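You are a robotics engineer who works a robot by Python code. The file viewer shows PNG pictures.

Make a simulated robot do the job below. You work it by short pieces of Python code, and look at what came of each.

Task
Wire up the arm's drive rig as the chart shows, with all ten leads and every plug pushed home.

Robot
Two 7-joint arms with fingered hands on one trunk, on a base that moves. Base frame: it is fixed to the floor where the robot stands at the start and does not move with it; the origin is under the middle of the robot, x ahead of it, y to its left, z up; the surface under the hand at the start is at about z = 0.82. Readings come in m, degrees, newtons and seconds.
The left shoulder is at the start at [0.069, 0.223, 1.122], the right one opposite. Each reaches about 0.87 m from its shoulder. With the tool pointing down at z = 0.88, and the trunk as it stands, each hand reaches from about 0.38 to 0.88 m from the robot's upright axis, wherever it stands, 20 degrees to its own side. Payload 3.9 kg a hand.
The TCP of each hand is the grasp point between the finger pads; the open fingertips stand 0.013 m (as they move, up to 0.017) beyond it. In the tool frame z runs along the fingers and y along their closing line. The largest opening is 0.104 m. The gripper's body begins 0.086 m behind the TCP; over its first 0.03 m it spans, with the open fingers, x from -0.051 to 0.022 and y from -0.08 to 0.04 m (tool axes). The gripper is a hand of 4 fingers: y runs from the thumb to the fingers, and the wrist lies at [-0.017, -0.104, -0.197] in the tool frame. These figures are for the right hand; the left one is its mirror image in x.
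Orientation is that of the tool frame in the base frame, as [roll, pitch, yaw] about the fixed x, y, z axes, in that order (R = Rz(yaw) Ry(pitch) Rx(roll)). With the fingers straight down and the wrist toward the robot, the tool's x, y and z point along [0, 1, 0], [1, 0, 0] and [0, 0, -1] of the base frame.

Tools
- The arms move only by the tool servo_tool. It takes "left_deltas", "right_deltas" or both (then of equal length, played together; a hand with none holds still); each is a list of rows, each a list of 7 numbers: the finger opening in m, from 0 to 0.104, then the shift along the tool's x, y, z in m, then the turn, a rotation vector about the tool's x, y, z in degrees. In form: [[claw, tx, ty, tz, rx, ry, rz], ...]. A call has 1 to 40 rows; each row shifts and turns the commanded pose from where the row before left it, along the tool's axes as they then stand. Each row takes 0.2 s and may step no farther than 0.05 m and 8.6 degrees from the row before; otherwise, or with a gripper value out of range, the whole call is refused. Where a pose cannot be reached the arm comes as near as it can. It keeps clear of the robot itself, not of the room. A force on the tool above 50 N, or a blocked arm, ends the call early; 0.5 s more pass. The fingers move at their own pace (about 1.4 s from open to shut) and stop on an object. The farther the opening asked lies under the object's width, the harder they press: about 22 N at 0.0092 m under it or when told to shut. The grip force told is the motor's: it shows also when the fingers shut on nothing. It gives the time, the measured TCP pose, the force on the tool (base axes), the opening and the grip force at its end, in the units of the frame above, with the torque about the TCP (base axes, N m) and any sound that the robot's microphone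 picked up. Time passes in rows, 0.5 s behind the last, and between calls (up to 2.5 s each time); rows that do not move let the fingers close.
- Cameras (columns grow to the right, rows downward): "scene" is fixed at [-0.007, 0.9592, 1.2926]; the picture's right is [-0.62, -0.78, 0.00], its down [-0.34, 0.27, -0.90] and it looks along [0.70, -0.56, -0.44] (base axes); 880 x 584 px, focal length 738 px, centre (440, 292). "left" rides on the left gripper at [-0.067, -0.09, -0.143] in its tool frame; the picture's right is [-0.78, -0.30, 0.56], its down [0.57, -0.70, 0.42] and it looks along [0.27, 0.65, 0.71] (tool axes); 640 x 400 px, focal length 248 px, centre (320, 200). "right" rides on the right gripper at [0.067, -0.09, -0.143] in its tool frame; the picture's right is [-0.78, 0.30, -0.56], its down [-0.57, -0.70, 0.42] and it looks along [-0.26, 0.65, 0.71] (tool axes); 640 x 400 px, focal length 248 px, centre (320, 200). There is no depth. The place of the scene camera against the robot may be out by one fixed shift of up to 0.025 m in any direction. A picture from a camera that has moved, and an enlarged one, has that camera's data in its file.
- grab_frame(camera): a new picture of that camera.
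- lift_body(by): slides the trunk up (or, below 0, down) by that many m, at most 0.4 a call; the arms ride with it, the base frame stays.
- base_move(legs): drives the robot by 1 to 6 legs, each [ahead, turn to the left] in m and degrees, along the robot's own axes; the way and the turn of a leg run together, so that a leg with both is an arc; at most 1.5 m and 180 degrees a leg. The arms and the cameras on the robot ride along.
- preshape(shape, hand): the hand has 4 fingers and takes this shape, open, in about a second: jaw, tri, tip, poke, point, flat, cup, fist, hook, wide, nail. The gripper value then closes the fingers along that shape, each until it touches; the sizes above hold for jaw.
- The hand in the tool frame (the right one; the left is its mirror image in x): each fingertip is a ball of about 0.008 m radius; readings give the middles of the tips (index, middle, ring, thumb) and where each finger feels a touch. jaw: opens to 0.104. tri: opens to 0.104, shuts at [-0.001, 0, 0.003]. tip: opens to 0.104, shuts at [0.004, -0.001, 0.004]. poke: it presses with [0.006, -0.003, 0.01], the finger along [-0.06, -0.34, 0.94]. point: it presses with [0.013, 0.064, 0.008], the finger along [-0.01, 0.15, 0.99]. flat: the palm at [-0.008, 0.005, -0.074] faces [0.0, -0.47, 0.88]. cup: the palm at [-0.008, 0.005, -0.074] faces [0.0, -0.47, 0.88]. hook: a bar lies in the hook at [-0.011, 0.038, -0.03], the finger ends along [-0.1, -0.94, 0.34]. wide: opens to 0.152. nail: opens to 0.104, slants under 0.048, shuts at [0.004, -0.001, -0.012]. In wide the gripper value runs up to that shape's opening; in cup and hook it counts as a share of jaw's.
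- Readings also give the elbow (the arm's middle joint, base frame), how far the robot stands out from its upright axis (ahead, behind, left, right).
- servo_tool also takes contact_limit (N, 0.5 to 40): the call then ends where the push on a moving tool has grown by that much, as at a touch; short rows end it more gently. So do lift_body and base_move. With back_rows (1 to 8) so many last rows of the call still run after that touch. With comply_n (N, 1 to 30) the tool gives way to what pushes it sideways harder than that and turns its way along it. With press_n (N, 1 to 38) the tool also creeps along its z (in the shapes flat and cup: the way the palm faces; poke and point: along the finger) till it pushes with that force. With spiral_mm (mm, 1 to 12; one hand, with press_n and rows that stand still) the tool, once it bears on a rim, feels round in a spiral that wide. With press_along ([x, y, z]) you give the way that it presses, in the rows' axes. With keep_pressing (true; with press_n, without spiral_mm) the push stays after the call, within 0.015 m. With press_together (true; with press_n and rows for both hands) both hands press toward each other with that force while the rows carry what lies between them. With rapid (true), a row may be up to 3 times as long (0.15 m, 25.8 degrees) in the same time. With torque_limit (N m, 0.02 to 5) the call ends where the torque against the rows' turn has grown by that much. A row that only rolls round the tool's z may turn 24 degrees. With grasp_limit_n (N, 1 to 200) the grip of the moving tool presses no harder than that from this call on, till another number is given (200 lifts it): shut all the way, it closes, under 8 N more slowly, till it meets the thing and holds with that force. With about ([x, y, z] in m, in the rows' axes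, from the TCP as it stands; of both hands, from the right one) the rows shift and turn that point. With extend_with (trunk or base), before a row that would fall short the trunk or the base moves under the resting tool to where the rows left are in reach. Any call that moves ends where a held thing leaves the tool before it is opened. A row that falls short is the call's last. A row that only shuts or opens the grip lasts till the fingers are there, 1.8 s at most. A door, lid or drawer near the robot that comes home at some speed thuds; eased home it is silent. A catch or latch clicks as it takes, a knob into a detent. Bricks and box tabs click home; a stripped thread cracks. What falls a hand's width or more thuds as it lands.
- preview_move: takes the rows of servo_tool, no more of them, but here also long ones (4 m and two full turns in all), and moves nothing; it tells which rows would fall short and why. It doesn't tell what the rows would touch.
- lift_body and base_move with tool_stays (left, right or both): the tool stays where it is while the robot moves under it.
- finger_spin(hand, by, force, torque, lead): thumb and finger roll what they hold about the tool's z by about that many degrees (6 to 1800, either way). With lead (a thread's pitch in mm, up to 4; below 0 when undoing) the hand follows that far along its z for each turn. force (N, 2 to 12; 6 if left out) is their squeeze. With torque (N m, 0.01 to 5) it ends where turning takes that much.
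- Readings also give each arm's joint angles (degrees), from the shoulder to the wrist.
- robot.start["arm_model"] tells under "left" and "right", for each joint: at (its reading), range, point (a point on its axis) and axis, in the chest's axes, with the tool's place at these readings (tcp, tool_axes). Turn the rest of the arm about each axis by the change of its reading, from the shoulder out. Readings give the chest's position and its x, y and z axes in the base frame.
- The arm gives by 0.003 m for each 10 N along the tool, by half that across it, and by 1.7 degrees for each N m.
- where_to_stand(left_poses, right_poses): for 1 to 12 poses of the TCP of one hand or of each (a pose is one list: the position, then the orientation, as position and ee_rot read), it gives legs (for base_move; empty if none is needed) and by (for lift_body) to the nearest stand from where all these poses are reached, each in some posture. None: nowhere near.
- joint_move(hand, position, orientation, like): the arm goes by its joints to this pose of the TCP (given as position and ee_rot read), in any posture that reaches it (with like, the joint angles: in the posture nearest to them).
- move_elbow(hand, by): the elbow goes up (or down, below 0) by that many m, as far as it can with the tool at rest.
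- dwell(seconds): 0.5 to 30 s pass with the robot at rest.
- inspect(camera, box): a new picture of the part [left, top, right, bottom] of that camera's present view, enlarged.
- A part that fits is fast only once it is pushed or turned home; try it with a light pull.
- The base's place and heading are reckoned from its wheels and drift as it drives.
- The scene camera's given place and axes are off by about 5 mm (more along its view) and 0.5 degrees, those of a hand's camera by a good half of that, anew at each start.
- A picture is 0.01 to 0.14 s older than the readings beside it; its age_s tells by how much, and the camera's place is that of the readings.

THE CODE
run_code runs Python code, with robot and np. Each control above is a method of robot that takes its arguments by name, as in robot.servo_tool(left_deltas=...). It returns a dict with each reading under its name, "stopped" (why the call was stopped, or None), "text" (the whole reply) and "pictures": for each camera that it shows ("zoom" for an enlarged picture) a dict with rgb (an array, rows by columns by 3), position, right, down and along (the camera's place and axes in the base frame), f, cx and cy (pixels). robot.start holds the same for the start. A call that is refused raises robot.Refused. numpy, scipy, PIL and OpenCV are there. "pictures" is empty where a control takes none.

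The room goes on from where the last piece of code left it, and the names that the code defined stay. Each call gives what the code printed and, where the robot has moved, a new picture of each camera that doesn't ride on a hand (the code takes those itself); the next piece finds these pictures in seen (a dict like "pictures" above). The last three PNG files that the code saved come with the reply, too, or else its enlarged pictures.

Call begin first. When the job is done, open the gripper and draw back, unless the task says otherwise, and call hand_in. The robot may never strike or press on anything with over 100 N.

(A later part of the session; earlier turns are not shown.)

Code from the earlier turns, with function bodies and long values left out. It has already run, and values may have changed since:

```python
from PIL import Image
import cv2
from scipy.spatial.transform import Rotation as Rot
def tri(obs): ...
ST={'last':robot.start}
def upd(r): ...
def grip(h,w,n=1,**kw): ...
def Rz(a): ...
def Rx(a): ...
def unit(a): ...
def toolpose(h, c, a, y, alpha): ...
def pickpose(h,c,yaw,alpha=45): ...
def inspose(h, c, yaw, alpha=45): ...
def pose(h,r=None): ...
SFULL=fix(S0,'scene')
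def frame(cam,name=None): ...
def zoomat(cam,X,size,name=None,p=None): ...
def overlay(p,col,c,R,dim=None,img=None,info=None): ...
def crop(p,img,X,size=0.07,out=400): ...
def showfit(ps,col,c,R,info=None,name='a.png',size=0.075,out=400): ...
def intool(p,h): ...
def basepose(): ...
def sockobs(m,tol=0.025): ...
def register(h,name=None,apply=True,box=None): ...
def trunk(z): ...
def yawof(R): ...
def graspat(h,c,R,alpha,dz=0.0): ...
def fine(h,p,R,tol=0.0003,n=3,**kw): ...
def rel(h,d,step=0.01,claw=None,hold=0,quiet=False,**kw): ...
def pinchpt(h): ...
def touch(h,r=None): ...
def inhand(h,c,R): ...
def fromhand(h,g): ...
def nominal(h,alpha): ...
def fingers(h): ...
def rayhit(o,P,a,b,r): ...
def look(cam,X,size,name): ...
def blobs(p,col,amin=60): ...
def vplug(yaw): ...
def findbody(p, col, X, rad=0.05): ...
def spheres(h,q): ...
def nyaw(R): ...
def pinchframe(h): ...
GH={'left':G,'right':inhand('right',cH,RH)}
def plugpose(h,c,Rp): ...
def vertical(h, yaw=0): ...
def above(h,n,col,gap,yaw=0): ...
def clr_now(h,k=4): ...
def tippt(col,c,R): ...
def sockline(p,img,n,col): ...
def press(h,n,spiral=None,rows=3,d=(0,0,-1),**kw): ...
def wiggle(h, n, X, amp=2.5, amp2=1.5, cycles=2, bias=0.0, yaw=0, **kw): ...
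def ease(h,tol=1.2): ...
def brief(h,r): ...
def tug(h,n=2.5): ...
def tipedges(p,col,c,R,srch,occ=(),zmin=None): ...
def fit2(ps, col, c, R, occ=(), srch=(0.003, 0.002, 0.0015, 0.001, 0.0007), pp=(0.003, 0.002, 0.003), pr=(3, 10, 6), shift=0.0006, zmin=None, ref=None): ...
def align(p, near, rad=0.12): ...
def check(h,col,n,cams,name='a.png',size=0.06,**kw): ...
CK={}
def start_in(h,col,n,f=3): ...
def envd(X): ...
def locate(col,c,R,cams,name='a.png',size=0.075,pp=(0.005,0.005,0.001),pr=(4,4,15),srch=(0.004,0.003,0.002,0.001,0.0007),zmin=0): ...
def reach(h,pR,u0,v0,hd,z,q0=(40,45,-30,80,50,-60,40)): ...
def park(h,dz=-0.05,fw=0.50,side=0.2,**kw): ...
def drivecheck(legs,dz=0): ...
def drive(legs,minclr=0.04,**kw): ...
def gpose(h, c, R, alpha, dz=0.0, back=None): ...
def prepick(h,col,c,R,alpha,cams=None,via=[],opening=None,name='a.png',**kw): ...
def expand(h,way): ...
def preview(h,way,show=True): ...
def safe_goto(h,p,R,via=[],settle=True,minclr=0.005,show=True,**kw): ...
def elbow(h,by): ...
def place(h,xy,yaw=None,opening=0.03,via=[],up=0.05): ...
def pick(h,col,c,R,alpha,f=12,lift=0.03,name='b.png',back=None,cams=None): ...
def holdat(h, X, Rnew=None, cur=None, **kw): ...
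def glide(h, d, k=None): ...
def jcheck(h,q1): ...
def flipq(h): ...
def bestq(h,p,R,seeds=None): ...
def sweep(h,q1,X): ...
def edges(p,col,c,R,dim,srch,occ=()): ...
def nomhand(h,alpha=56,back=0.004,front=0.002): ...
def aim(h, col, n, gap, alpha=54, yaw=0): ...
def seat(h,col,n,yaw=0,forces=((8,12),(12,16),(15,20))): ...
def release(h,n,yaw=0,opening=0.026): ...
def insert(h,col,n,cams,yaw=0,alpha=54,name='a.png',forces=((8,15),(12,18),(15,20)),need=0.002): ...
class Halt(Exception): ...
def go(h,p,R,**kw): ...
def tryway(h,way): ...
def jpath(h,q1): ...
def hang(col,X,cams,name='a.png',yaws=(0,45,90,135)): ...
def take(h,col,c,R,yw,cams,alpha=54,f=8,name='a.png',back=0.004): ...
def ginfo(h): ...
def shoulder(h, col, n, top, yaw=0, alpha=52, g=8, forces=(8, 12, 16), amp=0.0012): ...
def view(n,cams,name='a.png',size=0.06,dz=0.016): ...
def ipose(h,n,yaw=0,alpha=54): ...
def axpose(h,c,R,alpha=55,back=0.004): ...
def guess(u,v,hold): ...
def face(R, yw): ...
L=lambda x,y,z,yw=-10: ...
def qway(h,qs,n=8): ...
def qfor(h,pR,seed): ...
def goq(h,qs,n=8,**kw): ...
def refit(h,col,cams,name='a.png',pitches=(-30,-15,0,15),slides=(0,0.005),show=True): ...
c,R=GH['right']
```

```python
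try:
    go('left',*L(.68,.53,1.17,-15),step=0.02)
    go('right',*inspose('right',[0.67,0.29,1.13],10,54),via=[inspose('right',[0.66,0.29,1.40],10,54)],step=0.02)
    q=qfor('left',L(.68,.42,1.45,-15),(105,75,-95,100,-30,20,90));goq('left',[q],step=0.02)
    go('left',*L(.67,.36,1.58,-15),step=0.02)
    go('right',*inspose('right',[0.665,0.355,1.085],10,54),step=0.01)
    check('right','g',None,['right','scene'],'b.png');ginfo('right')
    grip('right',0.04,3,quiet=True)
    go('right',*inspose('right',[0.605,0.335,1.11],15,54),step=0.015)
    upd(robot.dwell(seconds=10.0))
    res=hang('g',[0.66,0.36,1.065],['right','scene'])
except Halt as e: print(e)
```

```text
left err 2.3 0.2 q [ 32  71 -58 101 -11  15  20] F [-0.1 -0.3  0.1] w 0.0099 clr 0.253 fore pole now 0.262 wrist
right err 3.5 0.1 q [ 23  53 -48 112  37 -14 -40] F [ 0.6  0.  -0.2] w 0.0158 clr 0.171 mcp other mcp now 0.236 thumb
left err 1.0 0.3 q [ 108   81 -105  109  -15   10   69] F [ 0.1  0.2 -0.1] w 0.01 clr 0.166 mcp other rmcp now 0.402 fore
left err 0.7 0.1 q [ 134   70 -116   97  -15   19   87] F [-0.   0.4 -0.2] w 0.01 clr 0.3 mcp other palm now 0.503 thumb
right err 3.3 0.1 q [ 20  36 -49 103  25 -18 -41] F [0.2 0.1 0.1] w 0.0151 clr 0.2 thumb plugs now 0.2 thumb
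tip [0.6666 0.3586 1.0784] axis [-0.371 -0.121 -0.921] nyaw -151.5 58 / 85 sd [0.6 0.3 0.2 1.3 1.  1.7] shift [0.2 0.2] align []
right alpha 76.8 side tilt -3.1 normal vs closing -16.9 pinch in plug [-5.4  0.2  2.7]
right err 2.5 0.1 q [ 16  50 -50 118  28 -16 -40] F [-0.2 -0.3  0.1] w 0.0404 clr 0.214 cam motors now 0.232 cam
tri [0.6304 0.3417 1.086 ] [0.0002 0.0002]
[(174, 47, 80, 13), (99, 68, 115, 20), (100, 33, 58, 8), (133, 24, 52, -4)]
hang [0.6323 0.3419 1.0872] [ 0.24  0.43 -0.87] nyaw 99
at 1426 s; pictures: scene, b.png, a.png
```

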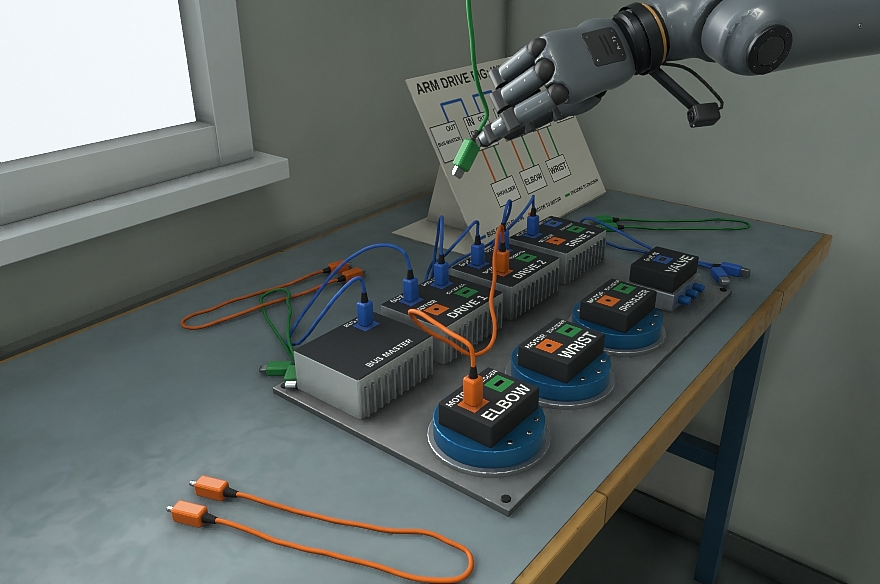

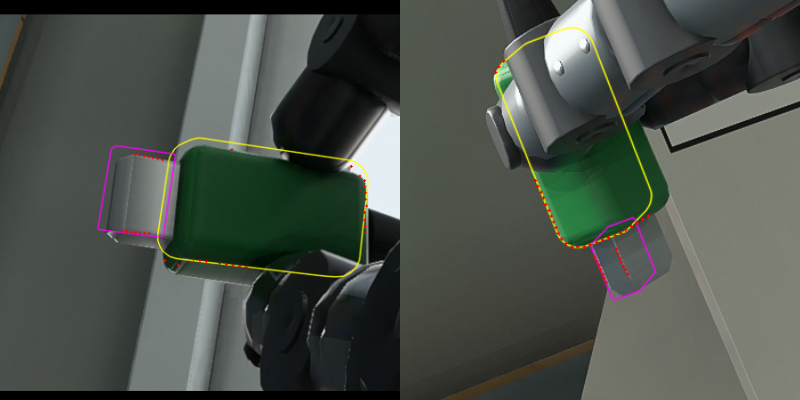

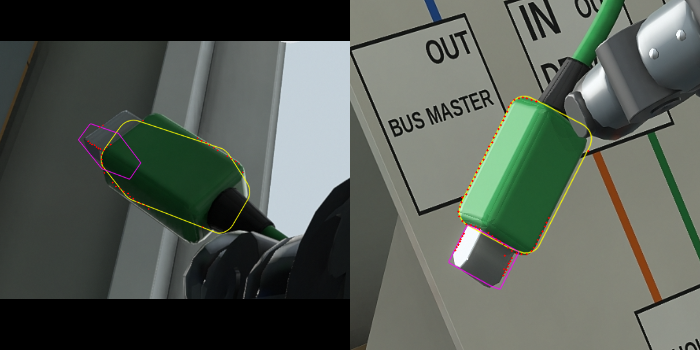

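```python
frame('right','b.png')
try: go('right',*inspose('right',[0.565,0.325,1.10],15,54),step=0.008)
except Halt as e: print(e)
upd(robot.dwell(seconds=8.0))
frame('right','c.png')
res=hang('g',[0.645,0.355,1.075],['right','scene'])
```

```text
right err 1.3 0.1 q [  7  51 -48 123  25 -16 -41] F [ 0.4 -0.2  0.1] w 0.0404 clr 0.226 thumb motors now 0.226 thumb
tri [0.6272 0.3452 1.0851] [0.0021 0.0021]
[(29, 72, 97, 47), (52, 29, 58, -1), (119, 25, 49, 0), (152, 42, 73, 10)]
hang [0.6288 0.343  1.0869] [ 0.26  0.41 -0.88] nyaw 29
at 1437 s; pictures: scene, b.png, c.png, a.png
```

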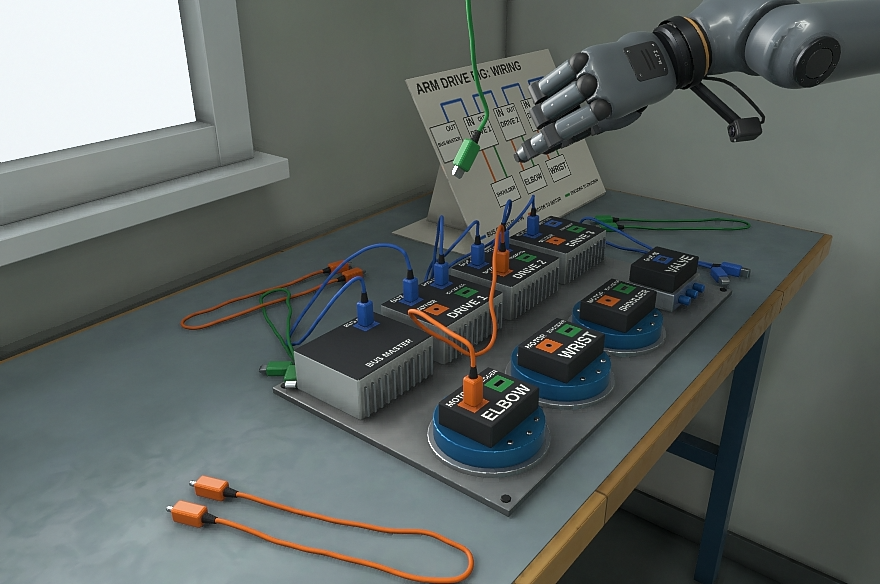

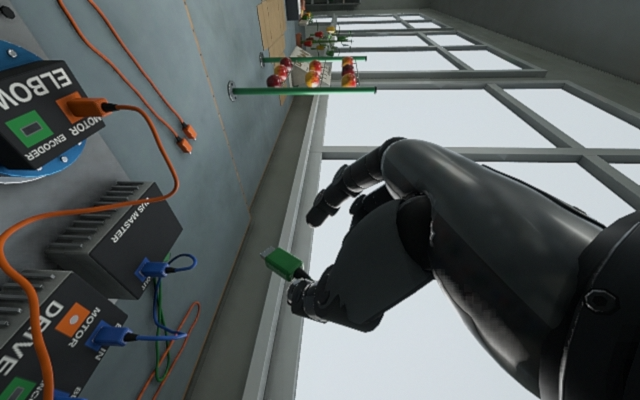

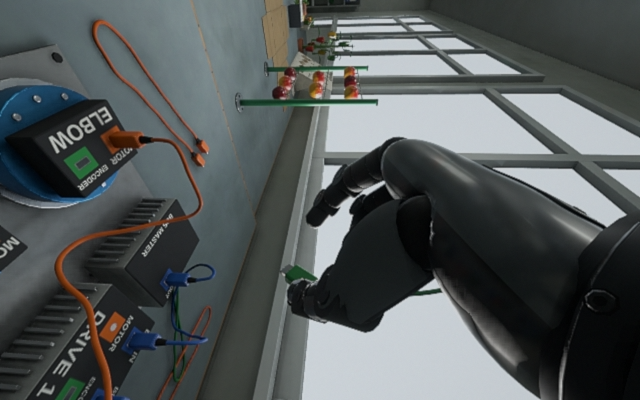

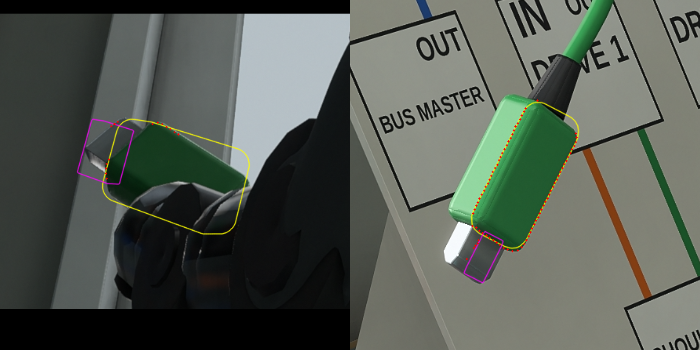

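```python
def axrot(a,roll):
    a=unit(a);n=unit(np.array([1.,0,0])-a*a[0]);R=np.array([a,np.cross(n,a),n]).T;return R@Rx(roll)
def hang2(col,X,cams,axes,rolls=(0,30,60,90,120,150),name='a.png'):
    X=np.array(X,float);ps=[zoomat(k,X,200) for k in cams];U=[findbody(p,col,X,0.06) for p in ps]
    c,e=tri([(p,*u) for p,u in zip(ps,U)]);print('tri',c,np.round(e,4))
    ps=[zoomat(k,c,147 if k=='scene' else 110) for k in cams];occ=fingers('left')+fingers('right');out=[]
    for a in axes:
        for y in rolls:
            c1,R1,info=fit2(ps,col,c,axrot(a,y),occ,(0.002,0.002,0.0015,0.001,0.0007),(0.002,0.002,0.002),(30,20,20),0.0005,0)
            out.append((info['n']*2-info['of']-8*np.sum((info['sh']*1000)**2),c1,R1,info))
    print([(round(nyaw(o[2]))%180,o[3]['n'],o[3]['of'],round(o[0])) for o in out])
    _,c1,R1,info=max(out,key=lambda o:o[0])
    Image.fromarray(np.hstack([crop(p,overlay(p,col,c1,R1,info=info),c1,0.06,400) for p in info['ps']])).save(name);print('hang',c1,'axis',R1[:,0].round(2),'wide',R1[:,1].round(2),'normal',R1[:,2].round(2))
    return c1,R1
try: go('right',*inspose('right',[0.585,0.31,1.14],25,54),step=0.012)
except Halt as e: print(e)
res=hang2('g',[0.629,0.343,1.087],['right','scene'],[(0.25,0.42,-0.87),(0.15,0.5,-0.85)])
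```

```text
right err 1.4 0.4 q [ 36  72 -69 124  46   1 -42] F [ 0.2 -0.4 -0.2] w 0.0404 clr 0.244 cam motors now 0.259 cam
tri [0.6295 0.3429 1.0869] [0.0006 0.0006]
[(171, 148, 174, 119), (171, 150, 174, 123), (122, 103, 130, 75), (74, 94, 132, 53), (55, 69, 107, 31), (28, 105, 135, 71), (171, 148, 174, 119), (171, 155, 174, 133), (124, 103, 131, 75), (74, 93, 122, 62), (76, 103, 139, 65), (28, 105, 136, 70)]
hang [0.6333 0.3419 1.087 ] axis [ 0.13  0.58 -0.81] wide [0.1  0.8  0.59] normal [ 0.99 -0.15  0.04]
at 1439 s; pictures: scene, a.png
```

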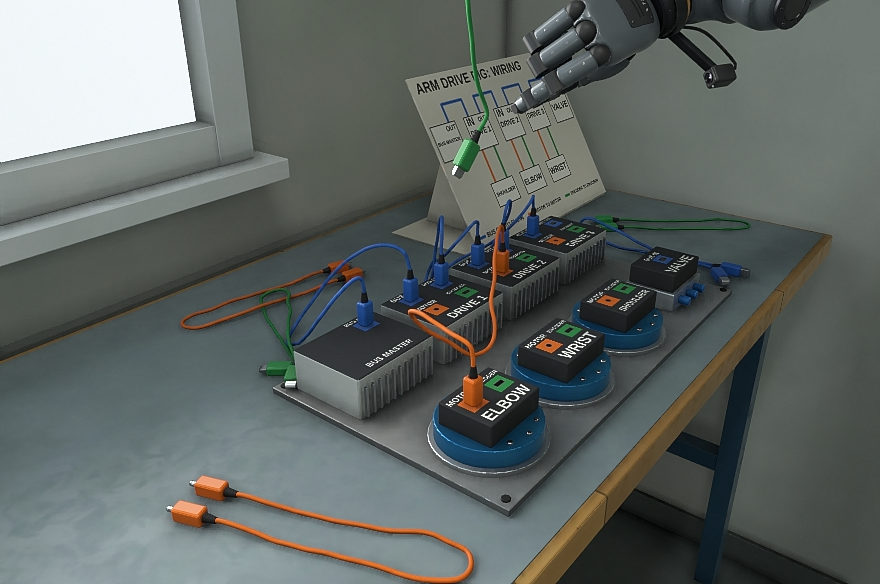

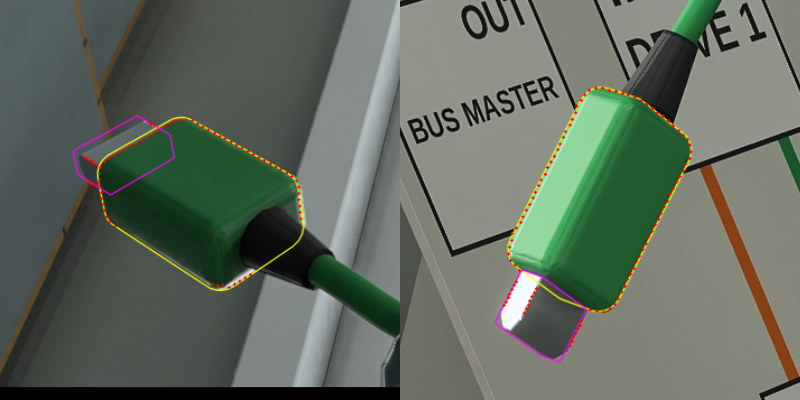

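```python
def tpose(h,c,R,alpha,back,deep=0.0005):
    s=1 if h=='right' else -1;fw=-R[:,2]
    return toolpose(h,c-R[:,0]*back+fw*deep,R[:,0],s*np.cross(-R[:,0],fw),alpha)
def take2(h,col,c,R,yw,cams,alpha=55,f=8,name='a.png',back=0.005,deep=0.0005,claw=0.038,close=True):
    d=Rz(yw)@[1,0,0]
    if col=='o': R=face(R,yw)
    elif R[:,2]@d>0: R=R@Rx(180)
    p,Rt=tpose(h,c,R,alpha,back,deep);fw=-R[:,2]
    if not safe_goto(h,p-fw*0.035,Rt,step=0.012,claw=claw,show=False): return None
    if not safe_goto(h,p,Rt,step=0.008,claw=claw): return None
    for k in range(3):
        fine(h,p,Rt,tol=0.0008,n=1);upd(robot.dwell(seconds=0.5))
        c,R,info=locate(col,c,R,cams,None,pp=(0.003,0.003,0.003),pr=(6,5,5),srch=(0.003,0.002,0.001,0.0007))
        p,_=tpose(h,c,R,alpha,back,deep);e=p-pose(h)[0];eo=(R.T@e*1000);print('off (axis,wide,normal)',eo.round(1))
        if abs(eo[0])<2 and abs(eo[1])<2 and abs(eo[2])<1.0: break
    if close:
        r=grip(h,0.0,3,grasp_limit_n=f)
        GH[h]=inhand(h,c,R);c,R,ps=check(h,col,None,cams,None,zmin=0,pp=(0.003,0.003,0.003),pr=(8,8,8));ginfo(h)
        a=info['img'];b=cv2.resize(CK['img'],(a.shape[1],a.shape[0]));Image.fromarray(np.hstack([a,b])).save(name)
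    else: Image.fromarray(info['img']).save(name)
    return c,R
out=take2('right','g',*res,-9,['right','scene'],close=False)
```

```text
right err 0.8 0.3 q [ -4  18 -35 103  31   8 -48] F [ 0.2 -0.1 -0.1] w 0.0381 clr 0.155 cam motors now 0.154 cam
plug [0.6362 0.3431 1.0852] yaw 75.6 pitch/roll [-53.9 -35.5] 152 / 195 sd [0.5 0.2 0.1 0.3 0.8 0.9]
off (axis,wide,normal) [ 1.9 -0.1 -2.4]
plug [0.6361 0.3442 1.085 ] yaw 75.5 pitch/roll [-53.7 -35.6] 150 / 191 sd [0.5 0.2 0.1 0.3 0.8 0.9]
off (axis,wide,normal) [ 1.6 -3.3 -0.4]
plug [0.6372 0.3433 1.084 ] yaw 76.9 pitch/roll [-53.7 -35.7] 146 / 194 sd [0.5 0.2 0.1 0.3 0.7 0.9]
off (axis,wide,normal) [ 1.   3.8 -0.9]
at 1448 s; pictures: scene, a.png
```

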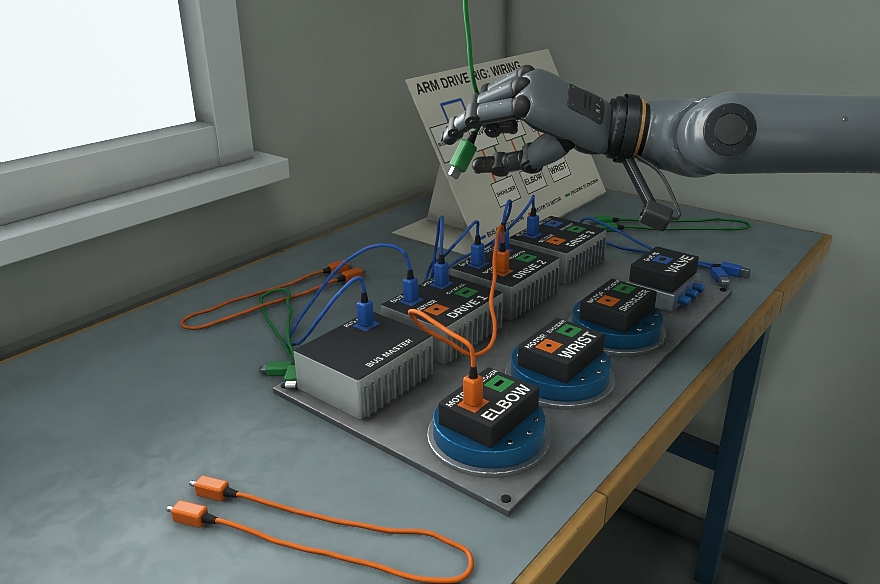

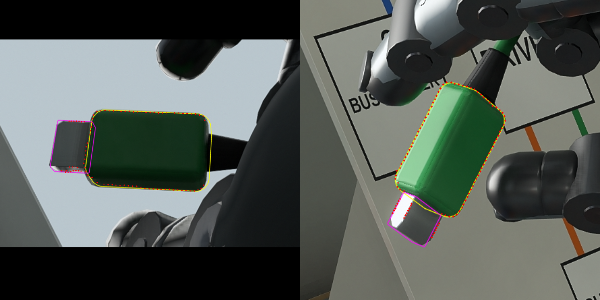

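```python
c,R=out
r=grip('right',0.0,3,grasp_limit_n=8)
GH['right']=inhand('right',c-R[:,1]*0.003,R);check('right','g',None,['right','scene'],'a.png',zmin=0,pp=(0.003,0.003,0.003),pr=(8,8,8));ginfo('right')
def tinfo(h):
    c,R=GH[h];t=touch(h);print('contacts in plug',[(R.T@(np.array(t[k])-c)*1000).round(1) if t[k] else None for k in (0,3)])
tinfo('right')
```

```text
right p [0.6351 0.3399 1.0952] F [0.2 0.  0.2] w 0.0155 g 7.6 i--t stop  {}
tip [0.6372 0.3428 1.0844] axis [ 0.168  0.529 -0.832] nyaw 174.8 97 / 135 sd [0.6 0.2 0.1 0.5 1.4 1.2] shift [ 0.4 -1. ] align []
right alpha 52.1 side tilt -2.4 normal vs closing -6.2 pinch in plug [-5.8 -3.5  0.1]
contacts in plug [array([ -5.6, -11.3,  -1.6]), array([-6.7,  7.1,  2.1])]
at 1454 s; pictures: scene, a.png
```

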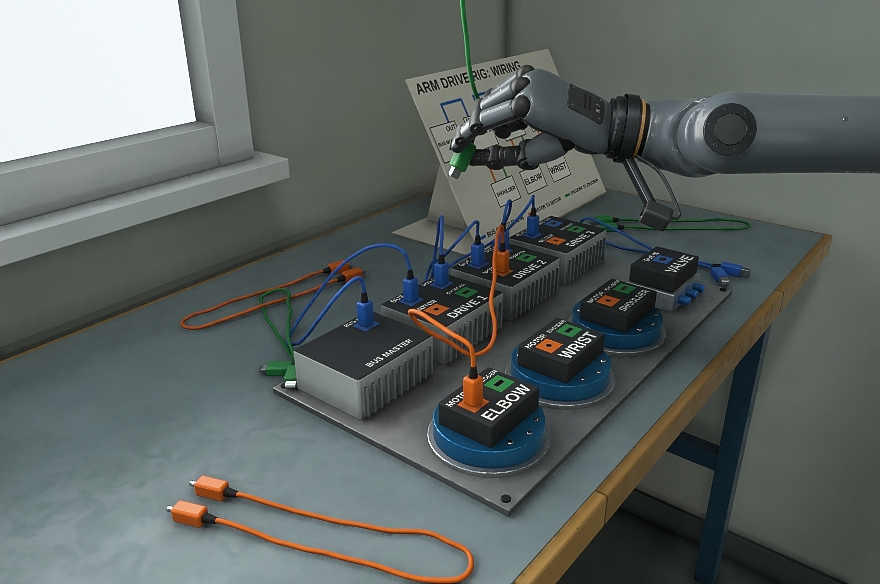

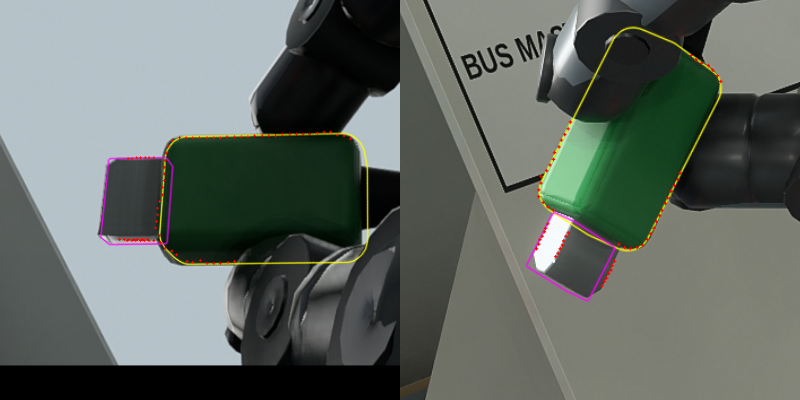

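```python
try:
    grip('right',0,1,grasp_limit_n=11,quiet=True)
    go('left',*L(.66,.47,1.50,-15),step=0.02)
    go('right',*inspose('right',[0.67,0.29,1.13],5,54),step=0.015)
    check('right','g',None,['right','scene'],'b.png',pp=(0.003,0.003,0.003),pr=(8,8,8));ginfo('right')
    go('left',*L(.66,.53,1.17,-15),step=0.02)
    go('right',*inspose('right',[0.66,0.36,1.50],15,54),via=[inspose('right',[0.66,0.29,1.40],10,54)],step=0.02)
    go('left',*L(.70,.41,1.13,-15),step=0.015)
    check('right','g',None,['right'],'c.png',pp=(0.003,0.003,0.003),pr=(8,8,8));ginfo('right');tinfo('right')
except Halt as e: print(e)
frame('left','a.png')
```

```text
left err 0.8 0.1 q [ 118   90 -110  110  -15   21   70] F [-0.2 -0.3 -0.2] w 0.0102 clr 0.383 mcp other palm now 0.411 fore
right err 2.9 0.2 q [ 13  38 -35 112  36 -26 -52] F [ 0.1 -0.1  0.2] w 0.0156 clr 0.174 cam motors now 0.237 thumb
tip [0.6721 0.2861 1.1238] axis [-0.021 -0.01  -1.   ] nyaw -175.6 122 / 125 sd [0.5 0.3 0.2 0.5 0.7 1.1] shift [0.4 0.6] align []
right alpha 55.3 side tilt -0.7 normal vs closing 0.7 pinch in plug [-4.5 -1.7  1.8]
left err 1.5 0.1 q [ 31  75 -60 108   3  11   7] F [-0.1  0.3 -0.2] w 0.0103 clr 0.17 mcp other mcp now 0.271 wrist
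right err 1.3 0.5 q [ 58  47 -24 120  66 -60 -35] F [-0.2  0.4 -0.9] w 0.0155 clr 0.168 mcp other mcp now 0.392 elbow
left err 1.7 0.3 q [ 41  53 -68  96   1   0   5] F [0.3 0.  1. ] w 0.0103 clr 0.219 fore plugs now 0.219 cam
tip [0.6627 0.3618 1.4941] axis [ 0.071  0.073 -0.995] nyaw -147.1 54 / 63 sd [1.8 1.4 0.4 2.6 3.2 2.5] shift [] align []
right alpha 49.2 side tilt 2.9 normal vs closing -17.8 pinch in plug [-5.7 -1.2  3.3]
contacts in plug [array([-4.6, -9.2,  0.8]), array([-6.4,  7.8,  7.8])]
at 1473 s; pictures: scene, b.png, c.png, a.png
```

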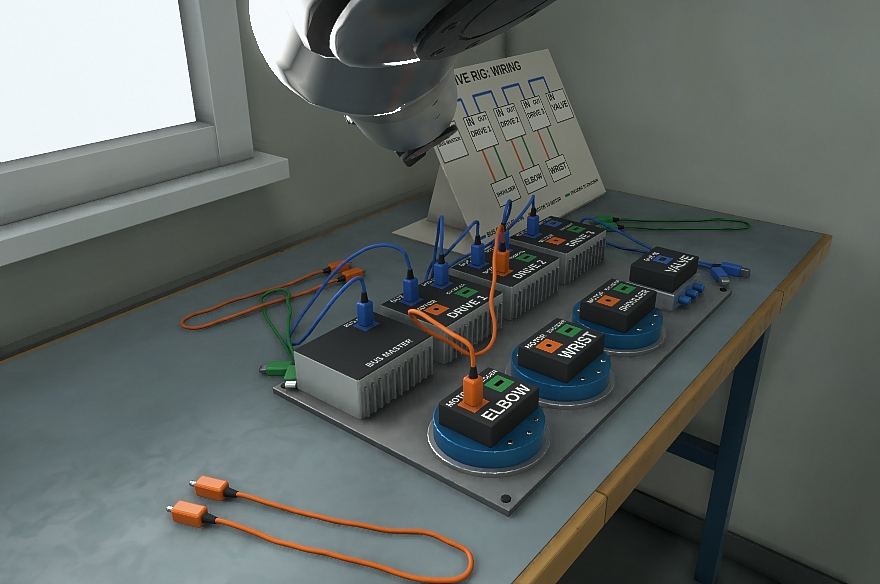

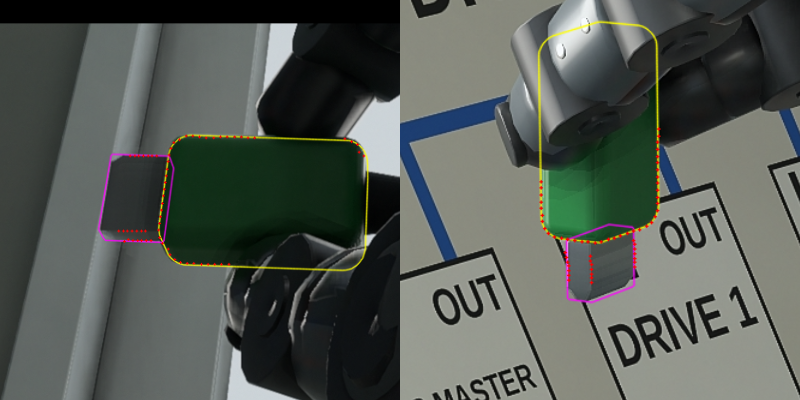

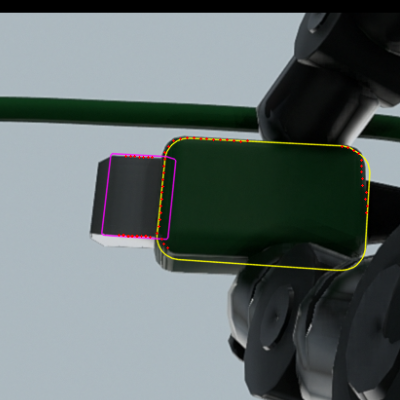

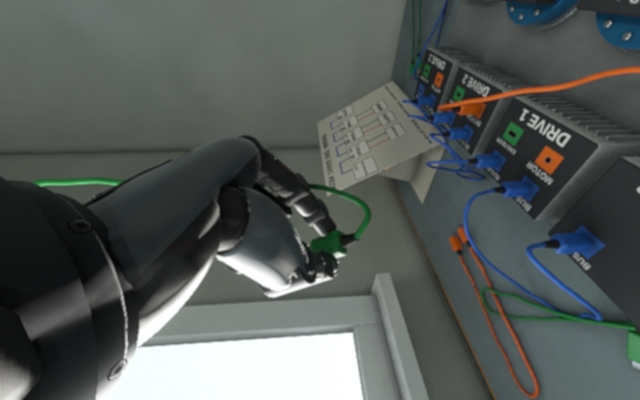

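```python
try:
    go('left',*pickpose('left',[0.675,0.40,1.085],-25,80),step=0.012)
    frame('left','b.png')
    grip('left',0.045,3,quiet=True)
    p0,R0=pose('left')
    go('left',*L(.62,.45,1.12,-25),via=[(p0+[-0.05,0.03,0.02],R0)],step=0.012)
    elbow('left',0.1)
    upd(robot.dwell(seconds=10.0))
except Halt as e: print(e)
frame('left','c.png');print(touch('right'))
```

```text
left err 0.8 0.2 q [  44   -1  -43   66   -2 -112  129] F [0.1 0.2 0.2] w 0.0103 clr 0.165 wrist other thumb now 0.212 thumb
left err 0.8 0.4 q [ 32  66 -66 106  -6  13   6] F [-0.1  0.3 -0. ] w 0.0435 clr 0.164 wrist other thumb now 0.216 thumb
elbow [0.3143 0.8301 1.4252] [ 62  73 -94 118  78  13 -63] None
[[0.0052, 0.0068, 0.0046], None, None, [0.0017, -0.0111, 0.0037]]
at 1505 s; pictures: scene, b.png, c.png
```

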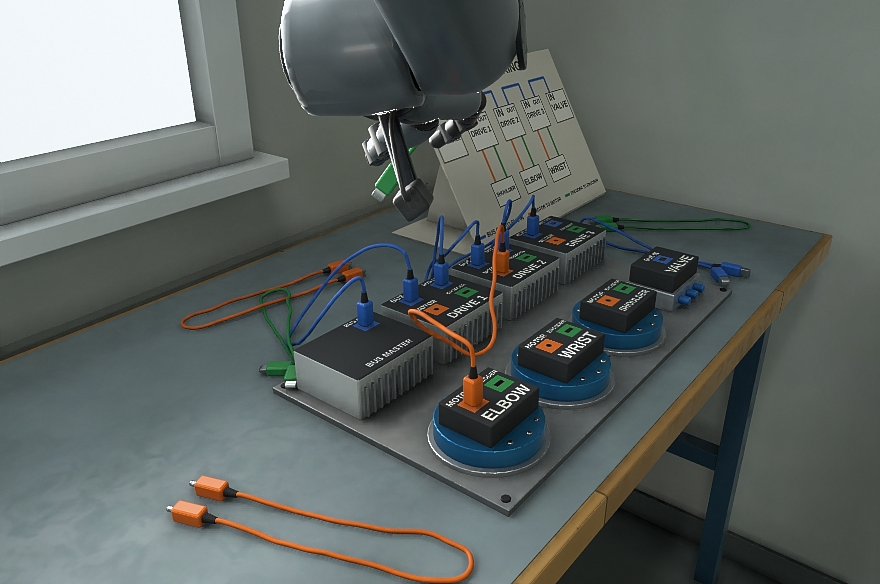

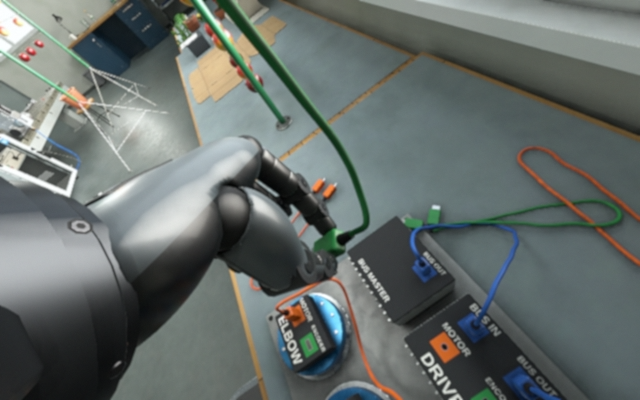

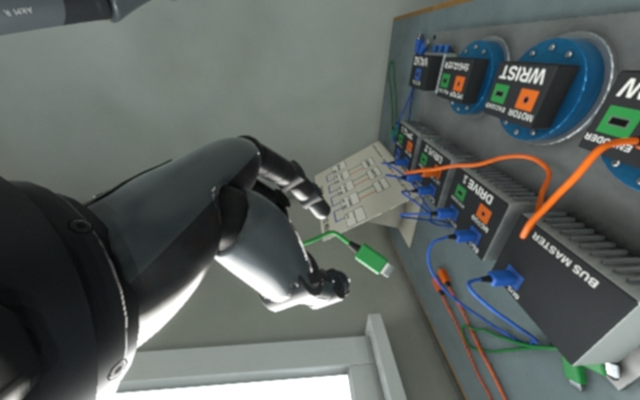

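```python
pl=frame('left');X,e=tri([(pl,372,260),(SFULL,386,184)]);print(X,e)
T,e=tri([(pl,390,272),(SFULL,376,198)]);Bt,e2=tri([(pl,352,245),(SFULL,400,164)]);a=unit(T-Bt);print(a,e,e2)
try: go('left',*L(.60,.43,1.14,-10),step=0.012)
except Halt as e: print(e)
res=hang2('g',X,['left','scene'],[a])
```

```text
[0.6684 0.4221 1.0712] [0.0018615607552293007, 0.0018615607552291578]
[ 0.656   0.0063 -0.7547] [0.00019550131378539515, 0.00019550131378521049] [0.0017285778459938694, 0.001728577845993475]
left err 0.4 0.3 q [  81   70 -106  127  147   28 -114] F [-0.1  0.1  0.4] w 0.0435 clr 0.22 thumb plugs now 0.227 thumb
tri [0.6706 0.4151 1.072 ] [0.0002 0.0002]
[(176, 129, 176, 80), (176, 129, 175, 81), (129, 180, 196, 163), (127, 183, 198, 166), (99, 124, 156, 92), (28, 79, 107, 48)]
hang [0.6728 0.4133 1.0724] axis [ 0.38  0.49 -0.78] wide [0.71 0.39 0.59] normal [ 0.59 -0.78 -0.21]
at 1507 s; pictures: scene, a.png
```

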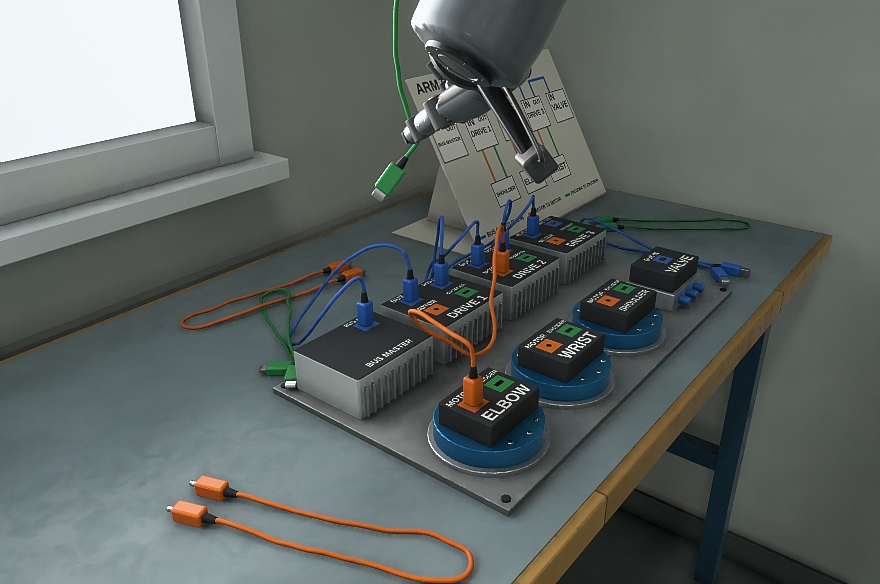

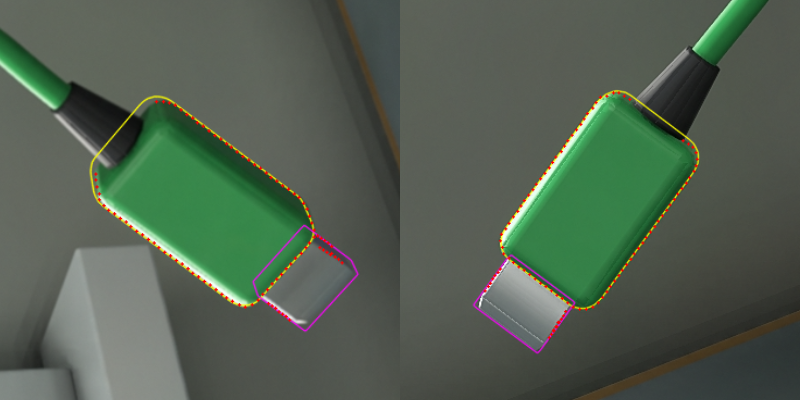

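```python
c,R=res;R2=R@Rx(180) if R[:,2]@(Rz(-53)@[1,0,0])>0 else R
p,Rt=tpose('left',c,R2,55,0.005)
if tryway('left',[(p+R2[:,2]*0.035,Rt),(p,Rt)]):
    out=take2('left','g',c,R,-53,['left'],close=False)
```

```text
every row is in reach (np.float64(0.175), 'mcp', 'plugs') [  85.   51. -106.   97.  126.  -19. -130.]
left err 2.3 0.4 q [  84   51 -105   98  122  -18 -127] F [ 0.4 -0.  -0. ] w 0.0368 clr 0.175 mcp plugs now 0.176 mcp
plug [0.676  0.412  1.0709] yaw 48.5 pitch/roll [-48.9 -38.5] 17 / 36 sd [0.9 1.9 1.  3.3 2.4 3.3]
off (axis,wide,normal) [ 2.   1.1 -4.5]
plug [0.6779 0.4104 1.0699] yaw 57.4 pitch/roll [-48.8 -37.7] 95 / 96 sd [0.3 0.7 0.5 2.2 1.3 1.9]
off (axis,wide,normal) [ 0.8 -2.6 -2.7]
plug [0.6772 0.4096 1.0708] yaw 56.4 pitch/roll [-49.5 -37.6] 109 / 111 sd [0.2 0.6 0.4 2.2 1.3 1.9]
off (axis,wide,normal) [-2.7  1.3 -0.6]
at 1516 s; pictures: scene, a.png
```

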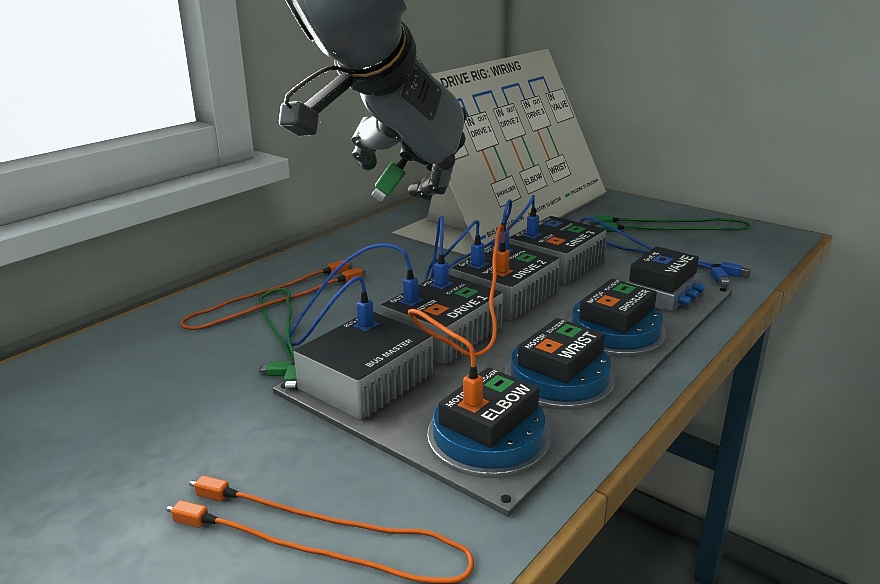

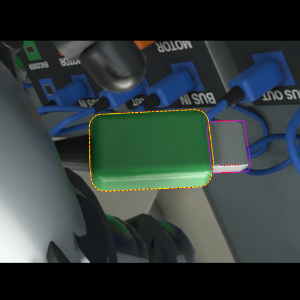

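```python
c,R=out
rel('left',-R[:,0]*0.0015,step=0.003,hold=3,quiet=True)
c,R,info=locate('g',c,R,['left','scene'],'b.png',pp=(0.003,0.003,0.003),pr=(6,5,5),srch=(0.003,0.002,0.001,0.0007))
e=R.T@(tpose('left',c,R,55,0.005)[0]-pose('left')[0])*1000;print(e.round(1))
if abs(e[2])<1.6:
    r=grip('left',0.0,3,grasp_limit_n=8)
    GH['left']=inhand('left',c,R);check('left','g',None,['left','scene'],'a.png',zmin=0,pp=(0.003,0.003,0.003),pr=(8,8,8));ginfo('left');tinfo('left')
```

```text
plug [0.6788 0.4088 1.0694] yaw 53.9 pitch/roll [-50.9 -37.2] 191 / 204 sd [0.3 0.6 0.4 0.9 0.7 1. ]
[ 1.9  1.9 -2.3]
at 1517 s; pictures: scene, b.png
```

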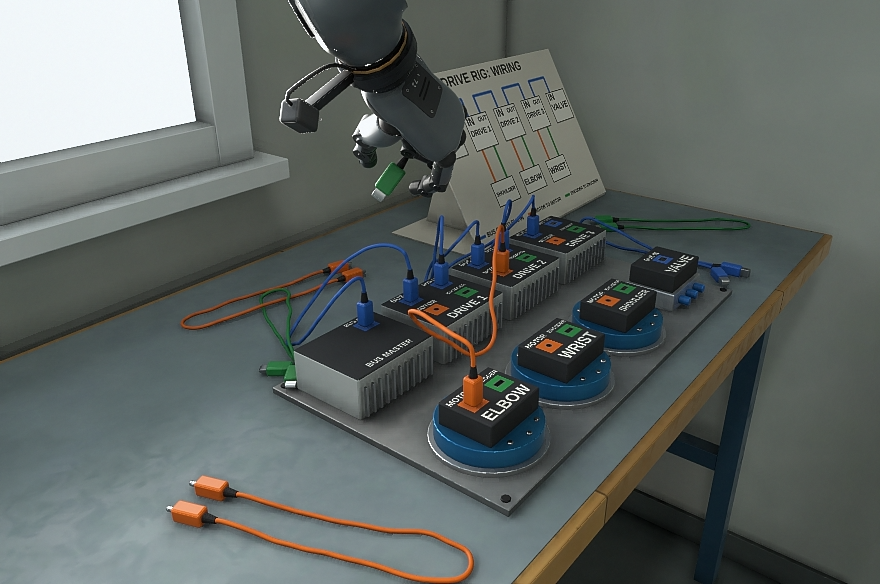

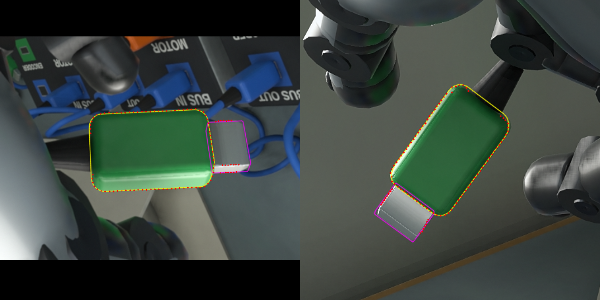

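```python
def closein(h,col,c,R,cams,alpha=57,back=0.005,tol=1.5,tries=3,f=8):
    for k in range(tries):
        p,Rt=tpose(h,c,R,alpha,back);fine(h,p,Rt,tol=0.0005,n=1);upd(robot.dwell(seconds=0.6))
        c,R,info=locate(col,c,R,cams,'b.png',pp=(0.003,0.003,0.003),pr=(6,5,5),srch=(0.003,0.002,0.001,0.0007))
        e=R.T@(tpose(h,c,R,alpha,back)[0]-pose(h)[0])*1000;print('off',e.round(1))
        if abs(e[2])<tol and abs(e[0])<3.5 and abs(e[1])<5:
            r=grip(h,0.0,3,grasp_limit_n=f)
            GH[h]=inhand(h,c-R[:,1]*e[1]/1000,R);check(h,col,None,cams,'a.png',zmin=0,pp=(0.003,0.003,0.003),pr=(8,8,8));ginfo(h);tinfo(h);return True
    return c,R
out=closein('left','g',c,R,['left','scene'],alpha=58)
```

```text
plug [0.6789 0.4081 1.0701] yaw 53.9 pitch/roll [-50.9 -37.2] 192 / 213 sd [0.2 0.5 0.3 1.1 0.8 1. ]
off [-0.7 -0.5  0.6]
left p [0.6755 0.4027 1.0769] F [-0.1  0.1  0. ] w 0.0122 g 8.5 i--t stop  {}
tip [0.6793 0.4073 1.0705] axis [ 0.432  0.53  -0.73 ] nyaw 130.1 131 / 155 sd [0.3 0.7 0.4 1.3 1.  1.3] shift [0.9 0.4] align []
left alpha 57.4 side tilt -4.4 normal vs closing -0.2 pinch in plug [-3.7  0.3 -0.5]
contacts in plug [array([-4. ,  9.2, -0.9]), array([ -3.1, -10.2,  -0.5])]
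at 1521 s; pictures: scene, b.png, a.png
```

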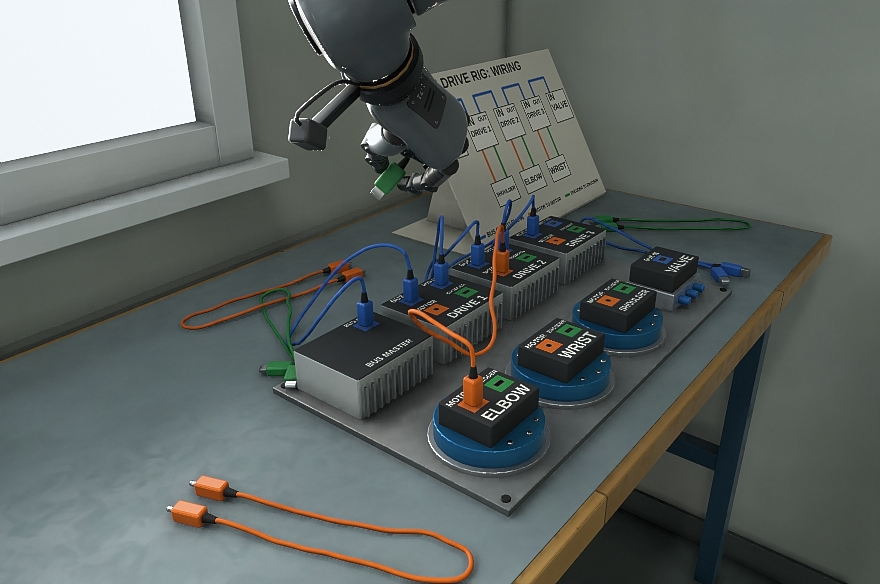

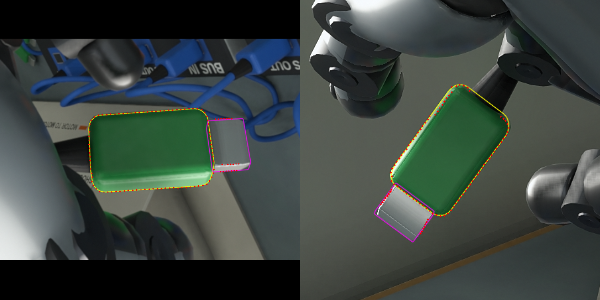

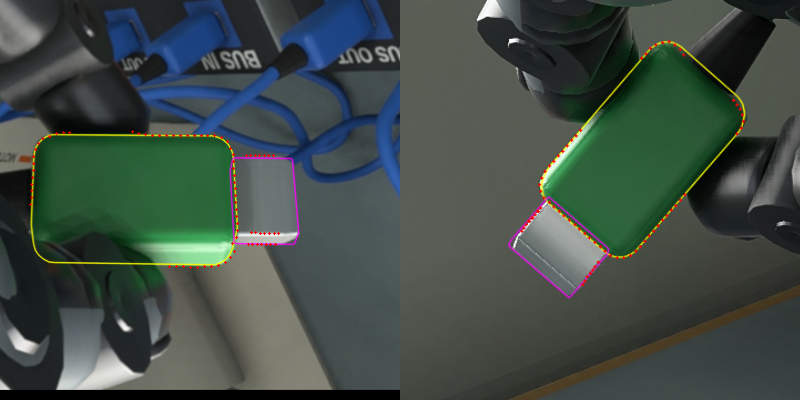

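```python
RH=lambda x,y,z,yw=10,al=54: inspose('right',[x,y,z],yw,al)
try:
    go('right',*RH(.65,.33,1.43,15),step=0.015)
    go('left',*L(.60,.43,1.12,0),step=0.012)
    go('right',*RH(.63,.20,1.30,25,45),step=0.015)
    trunk(1.34)
    go('right',*RH(.61,.17,1.14,32,38),step=0.015)
    go('left',*aim('left','g','E_enc',0.03,56),step=0.012)
    register('right')
    check('left','g','E_enc',['left','right']);ginfo('left')
except Halt as e: print(e)
frame('right','b.png');frame('left','c.png');clr_now('right');clr_now('left')
```

```text
right err 3.1 0.4 q [ 45  50 -22 126  65 -55 -39] F [ 0.2  0.3 -0.3] w 0.0132 clr 0.199 mcp other fore now 0.362 elbow
left err 1.0 0.4 q [  88   60 -115  126  155   47 -112] F [ 0.2 -0.3 -0.2] w 0.0132 clr 0.179 mcp plugs now 0.207 thumb
right err 1.3 0.3 q [ 21  57  -4 119 100 -61 -78] F [ 0.2 -0.3  0.4] w 0.0133 clr 0.226 mcp other palm now 0.314 elbow
chest [0.0573 0.3729 1.339 ] None
right err 1.7 0.6 q [ 19  57  -6 112 106 -70 -87] F [ 0.   0.2 -0.2] w 0.0144 clr 0.229 mcp other palm now 0.26 thumb
left err 1.3 0.4 q [  70   49 -115  121  139   60 -109] F [ 0.4  0.  -0. ] w 0.0133 clr 0.039 thumb plugs now 0.039 thumb
register right 3 shift mm [ 1.2  1.4 -0.6] yaw -0.02 max res 0.06
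tip [-3.   0.1 29.2] axis [-0.03   0.007 -1.   ] nyaw -179.7 105 / 130 sd [0.5 0.2 0.1 0.6 0.5 1.4] shift [-0.1 -0. ] align [array([-0.8, -0.8]), array([-0.5,  0.1])]
left alpha 57.8 side tilt -5.1 normal vs closing -0.1 pinch in plug [-3.5  1.  -2.1]
[(np.float64(0.261), 'thumb', 'plugs'), (np.float64(0.289), 'palm', 'plugs'), (np.float64(0.305), 'cam', 'motors'), (np.float64(0.306), 'cam', 'motors')]
[(np.float64(0.04), 'thumb', 'plugs'), (np.float64(0.072), 'palm', 'plugs'), (np.float64(0.097), 'mcp', 'motors'), (np.float64(0.104), 'flange', 'plugs')]
at 1537 s; pictures: scene, a.png, b.png, c.png
```

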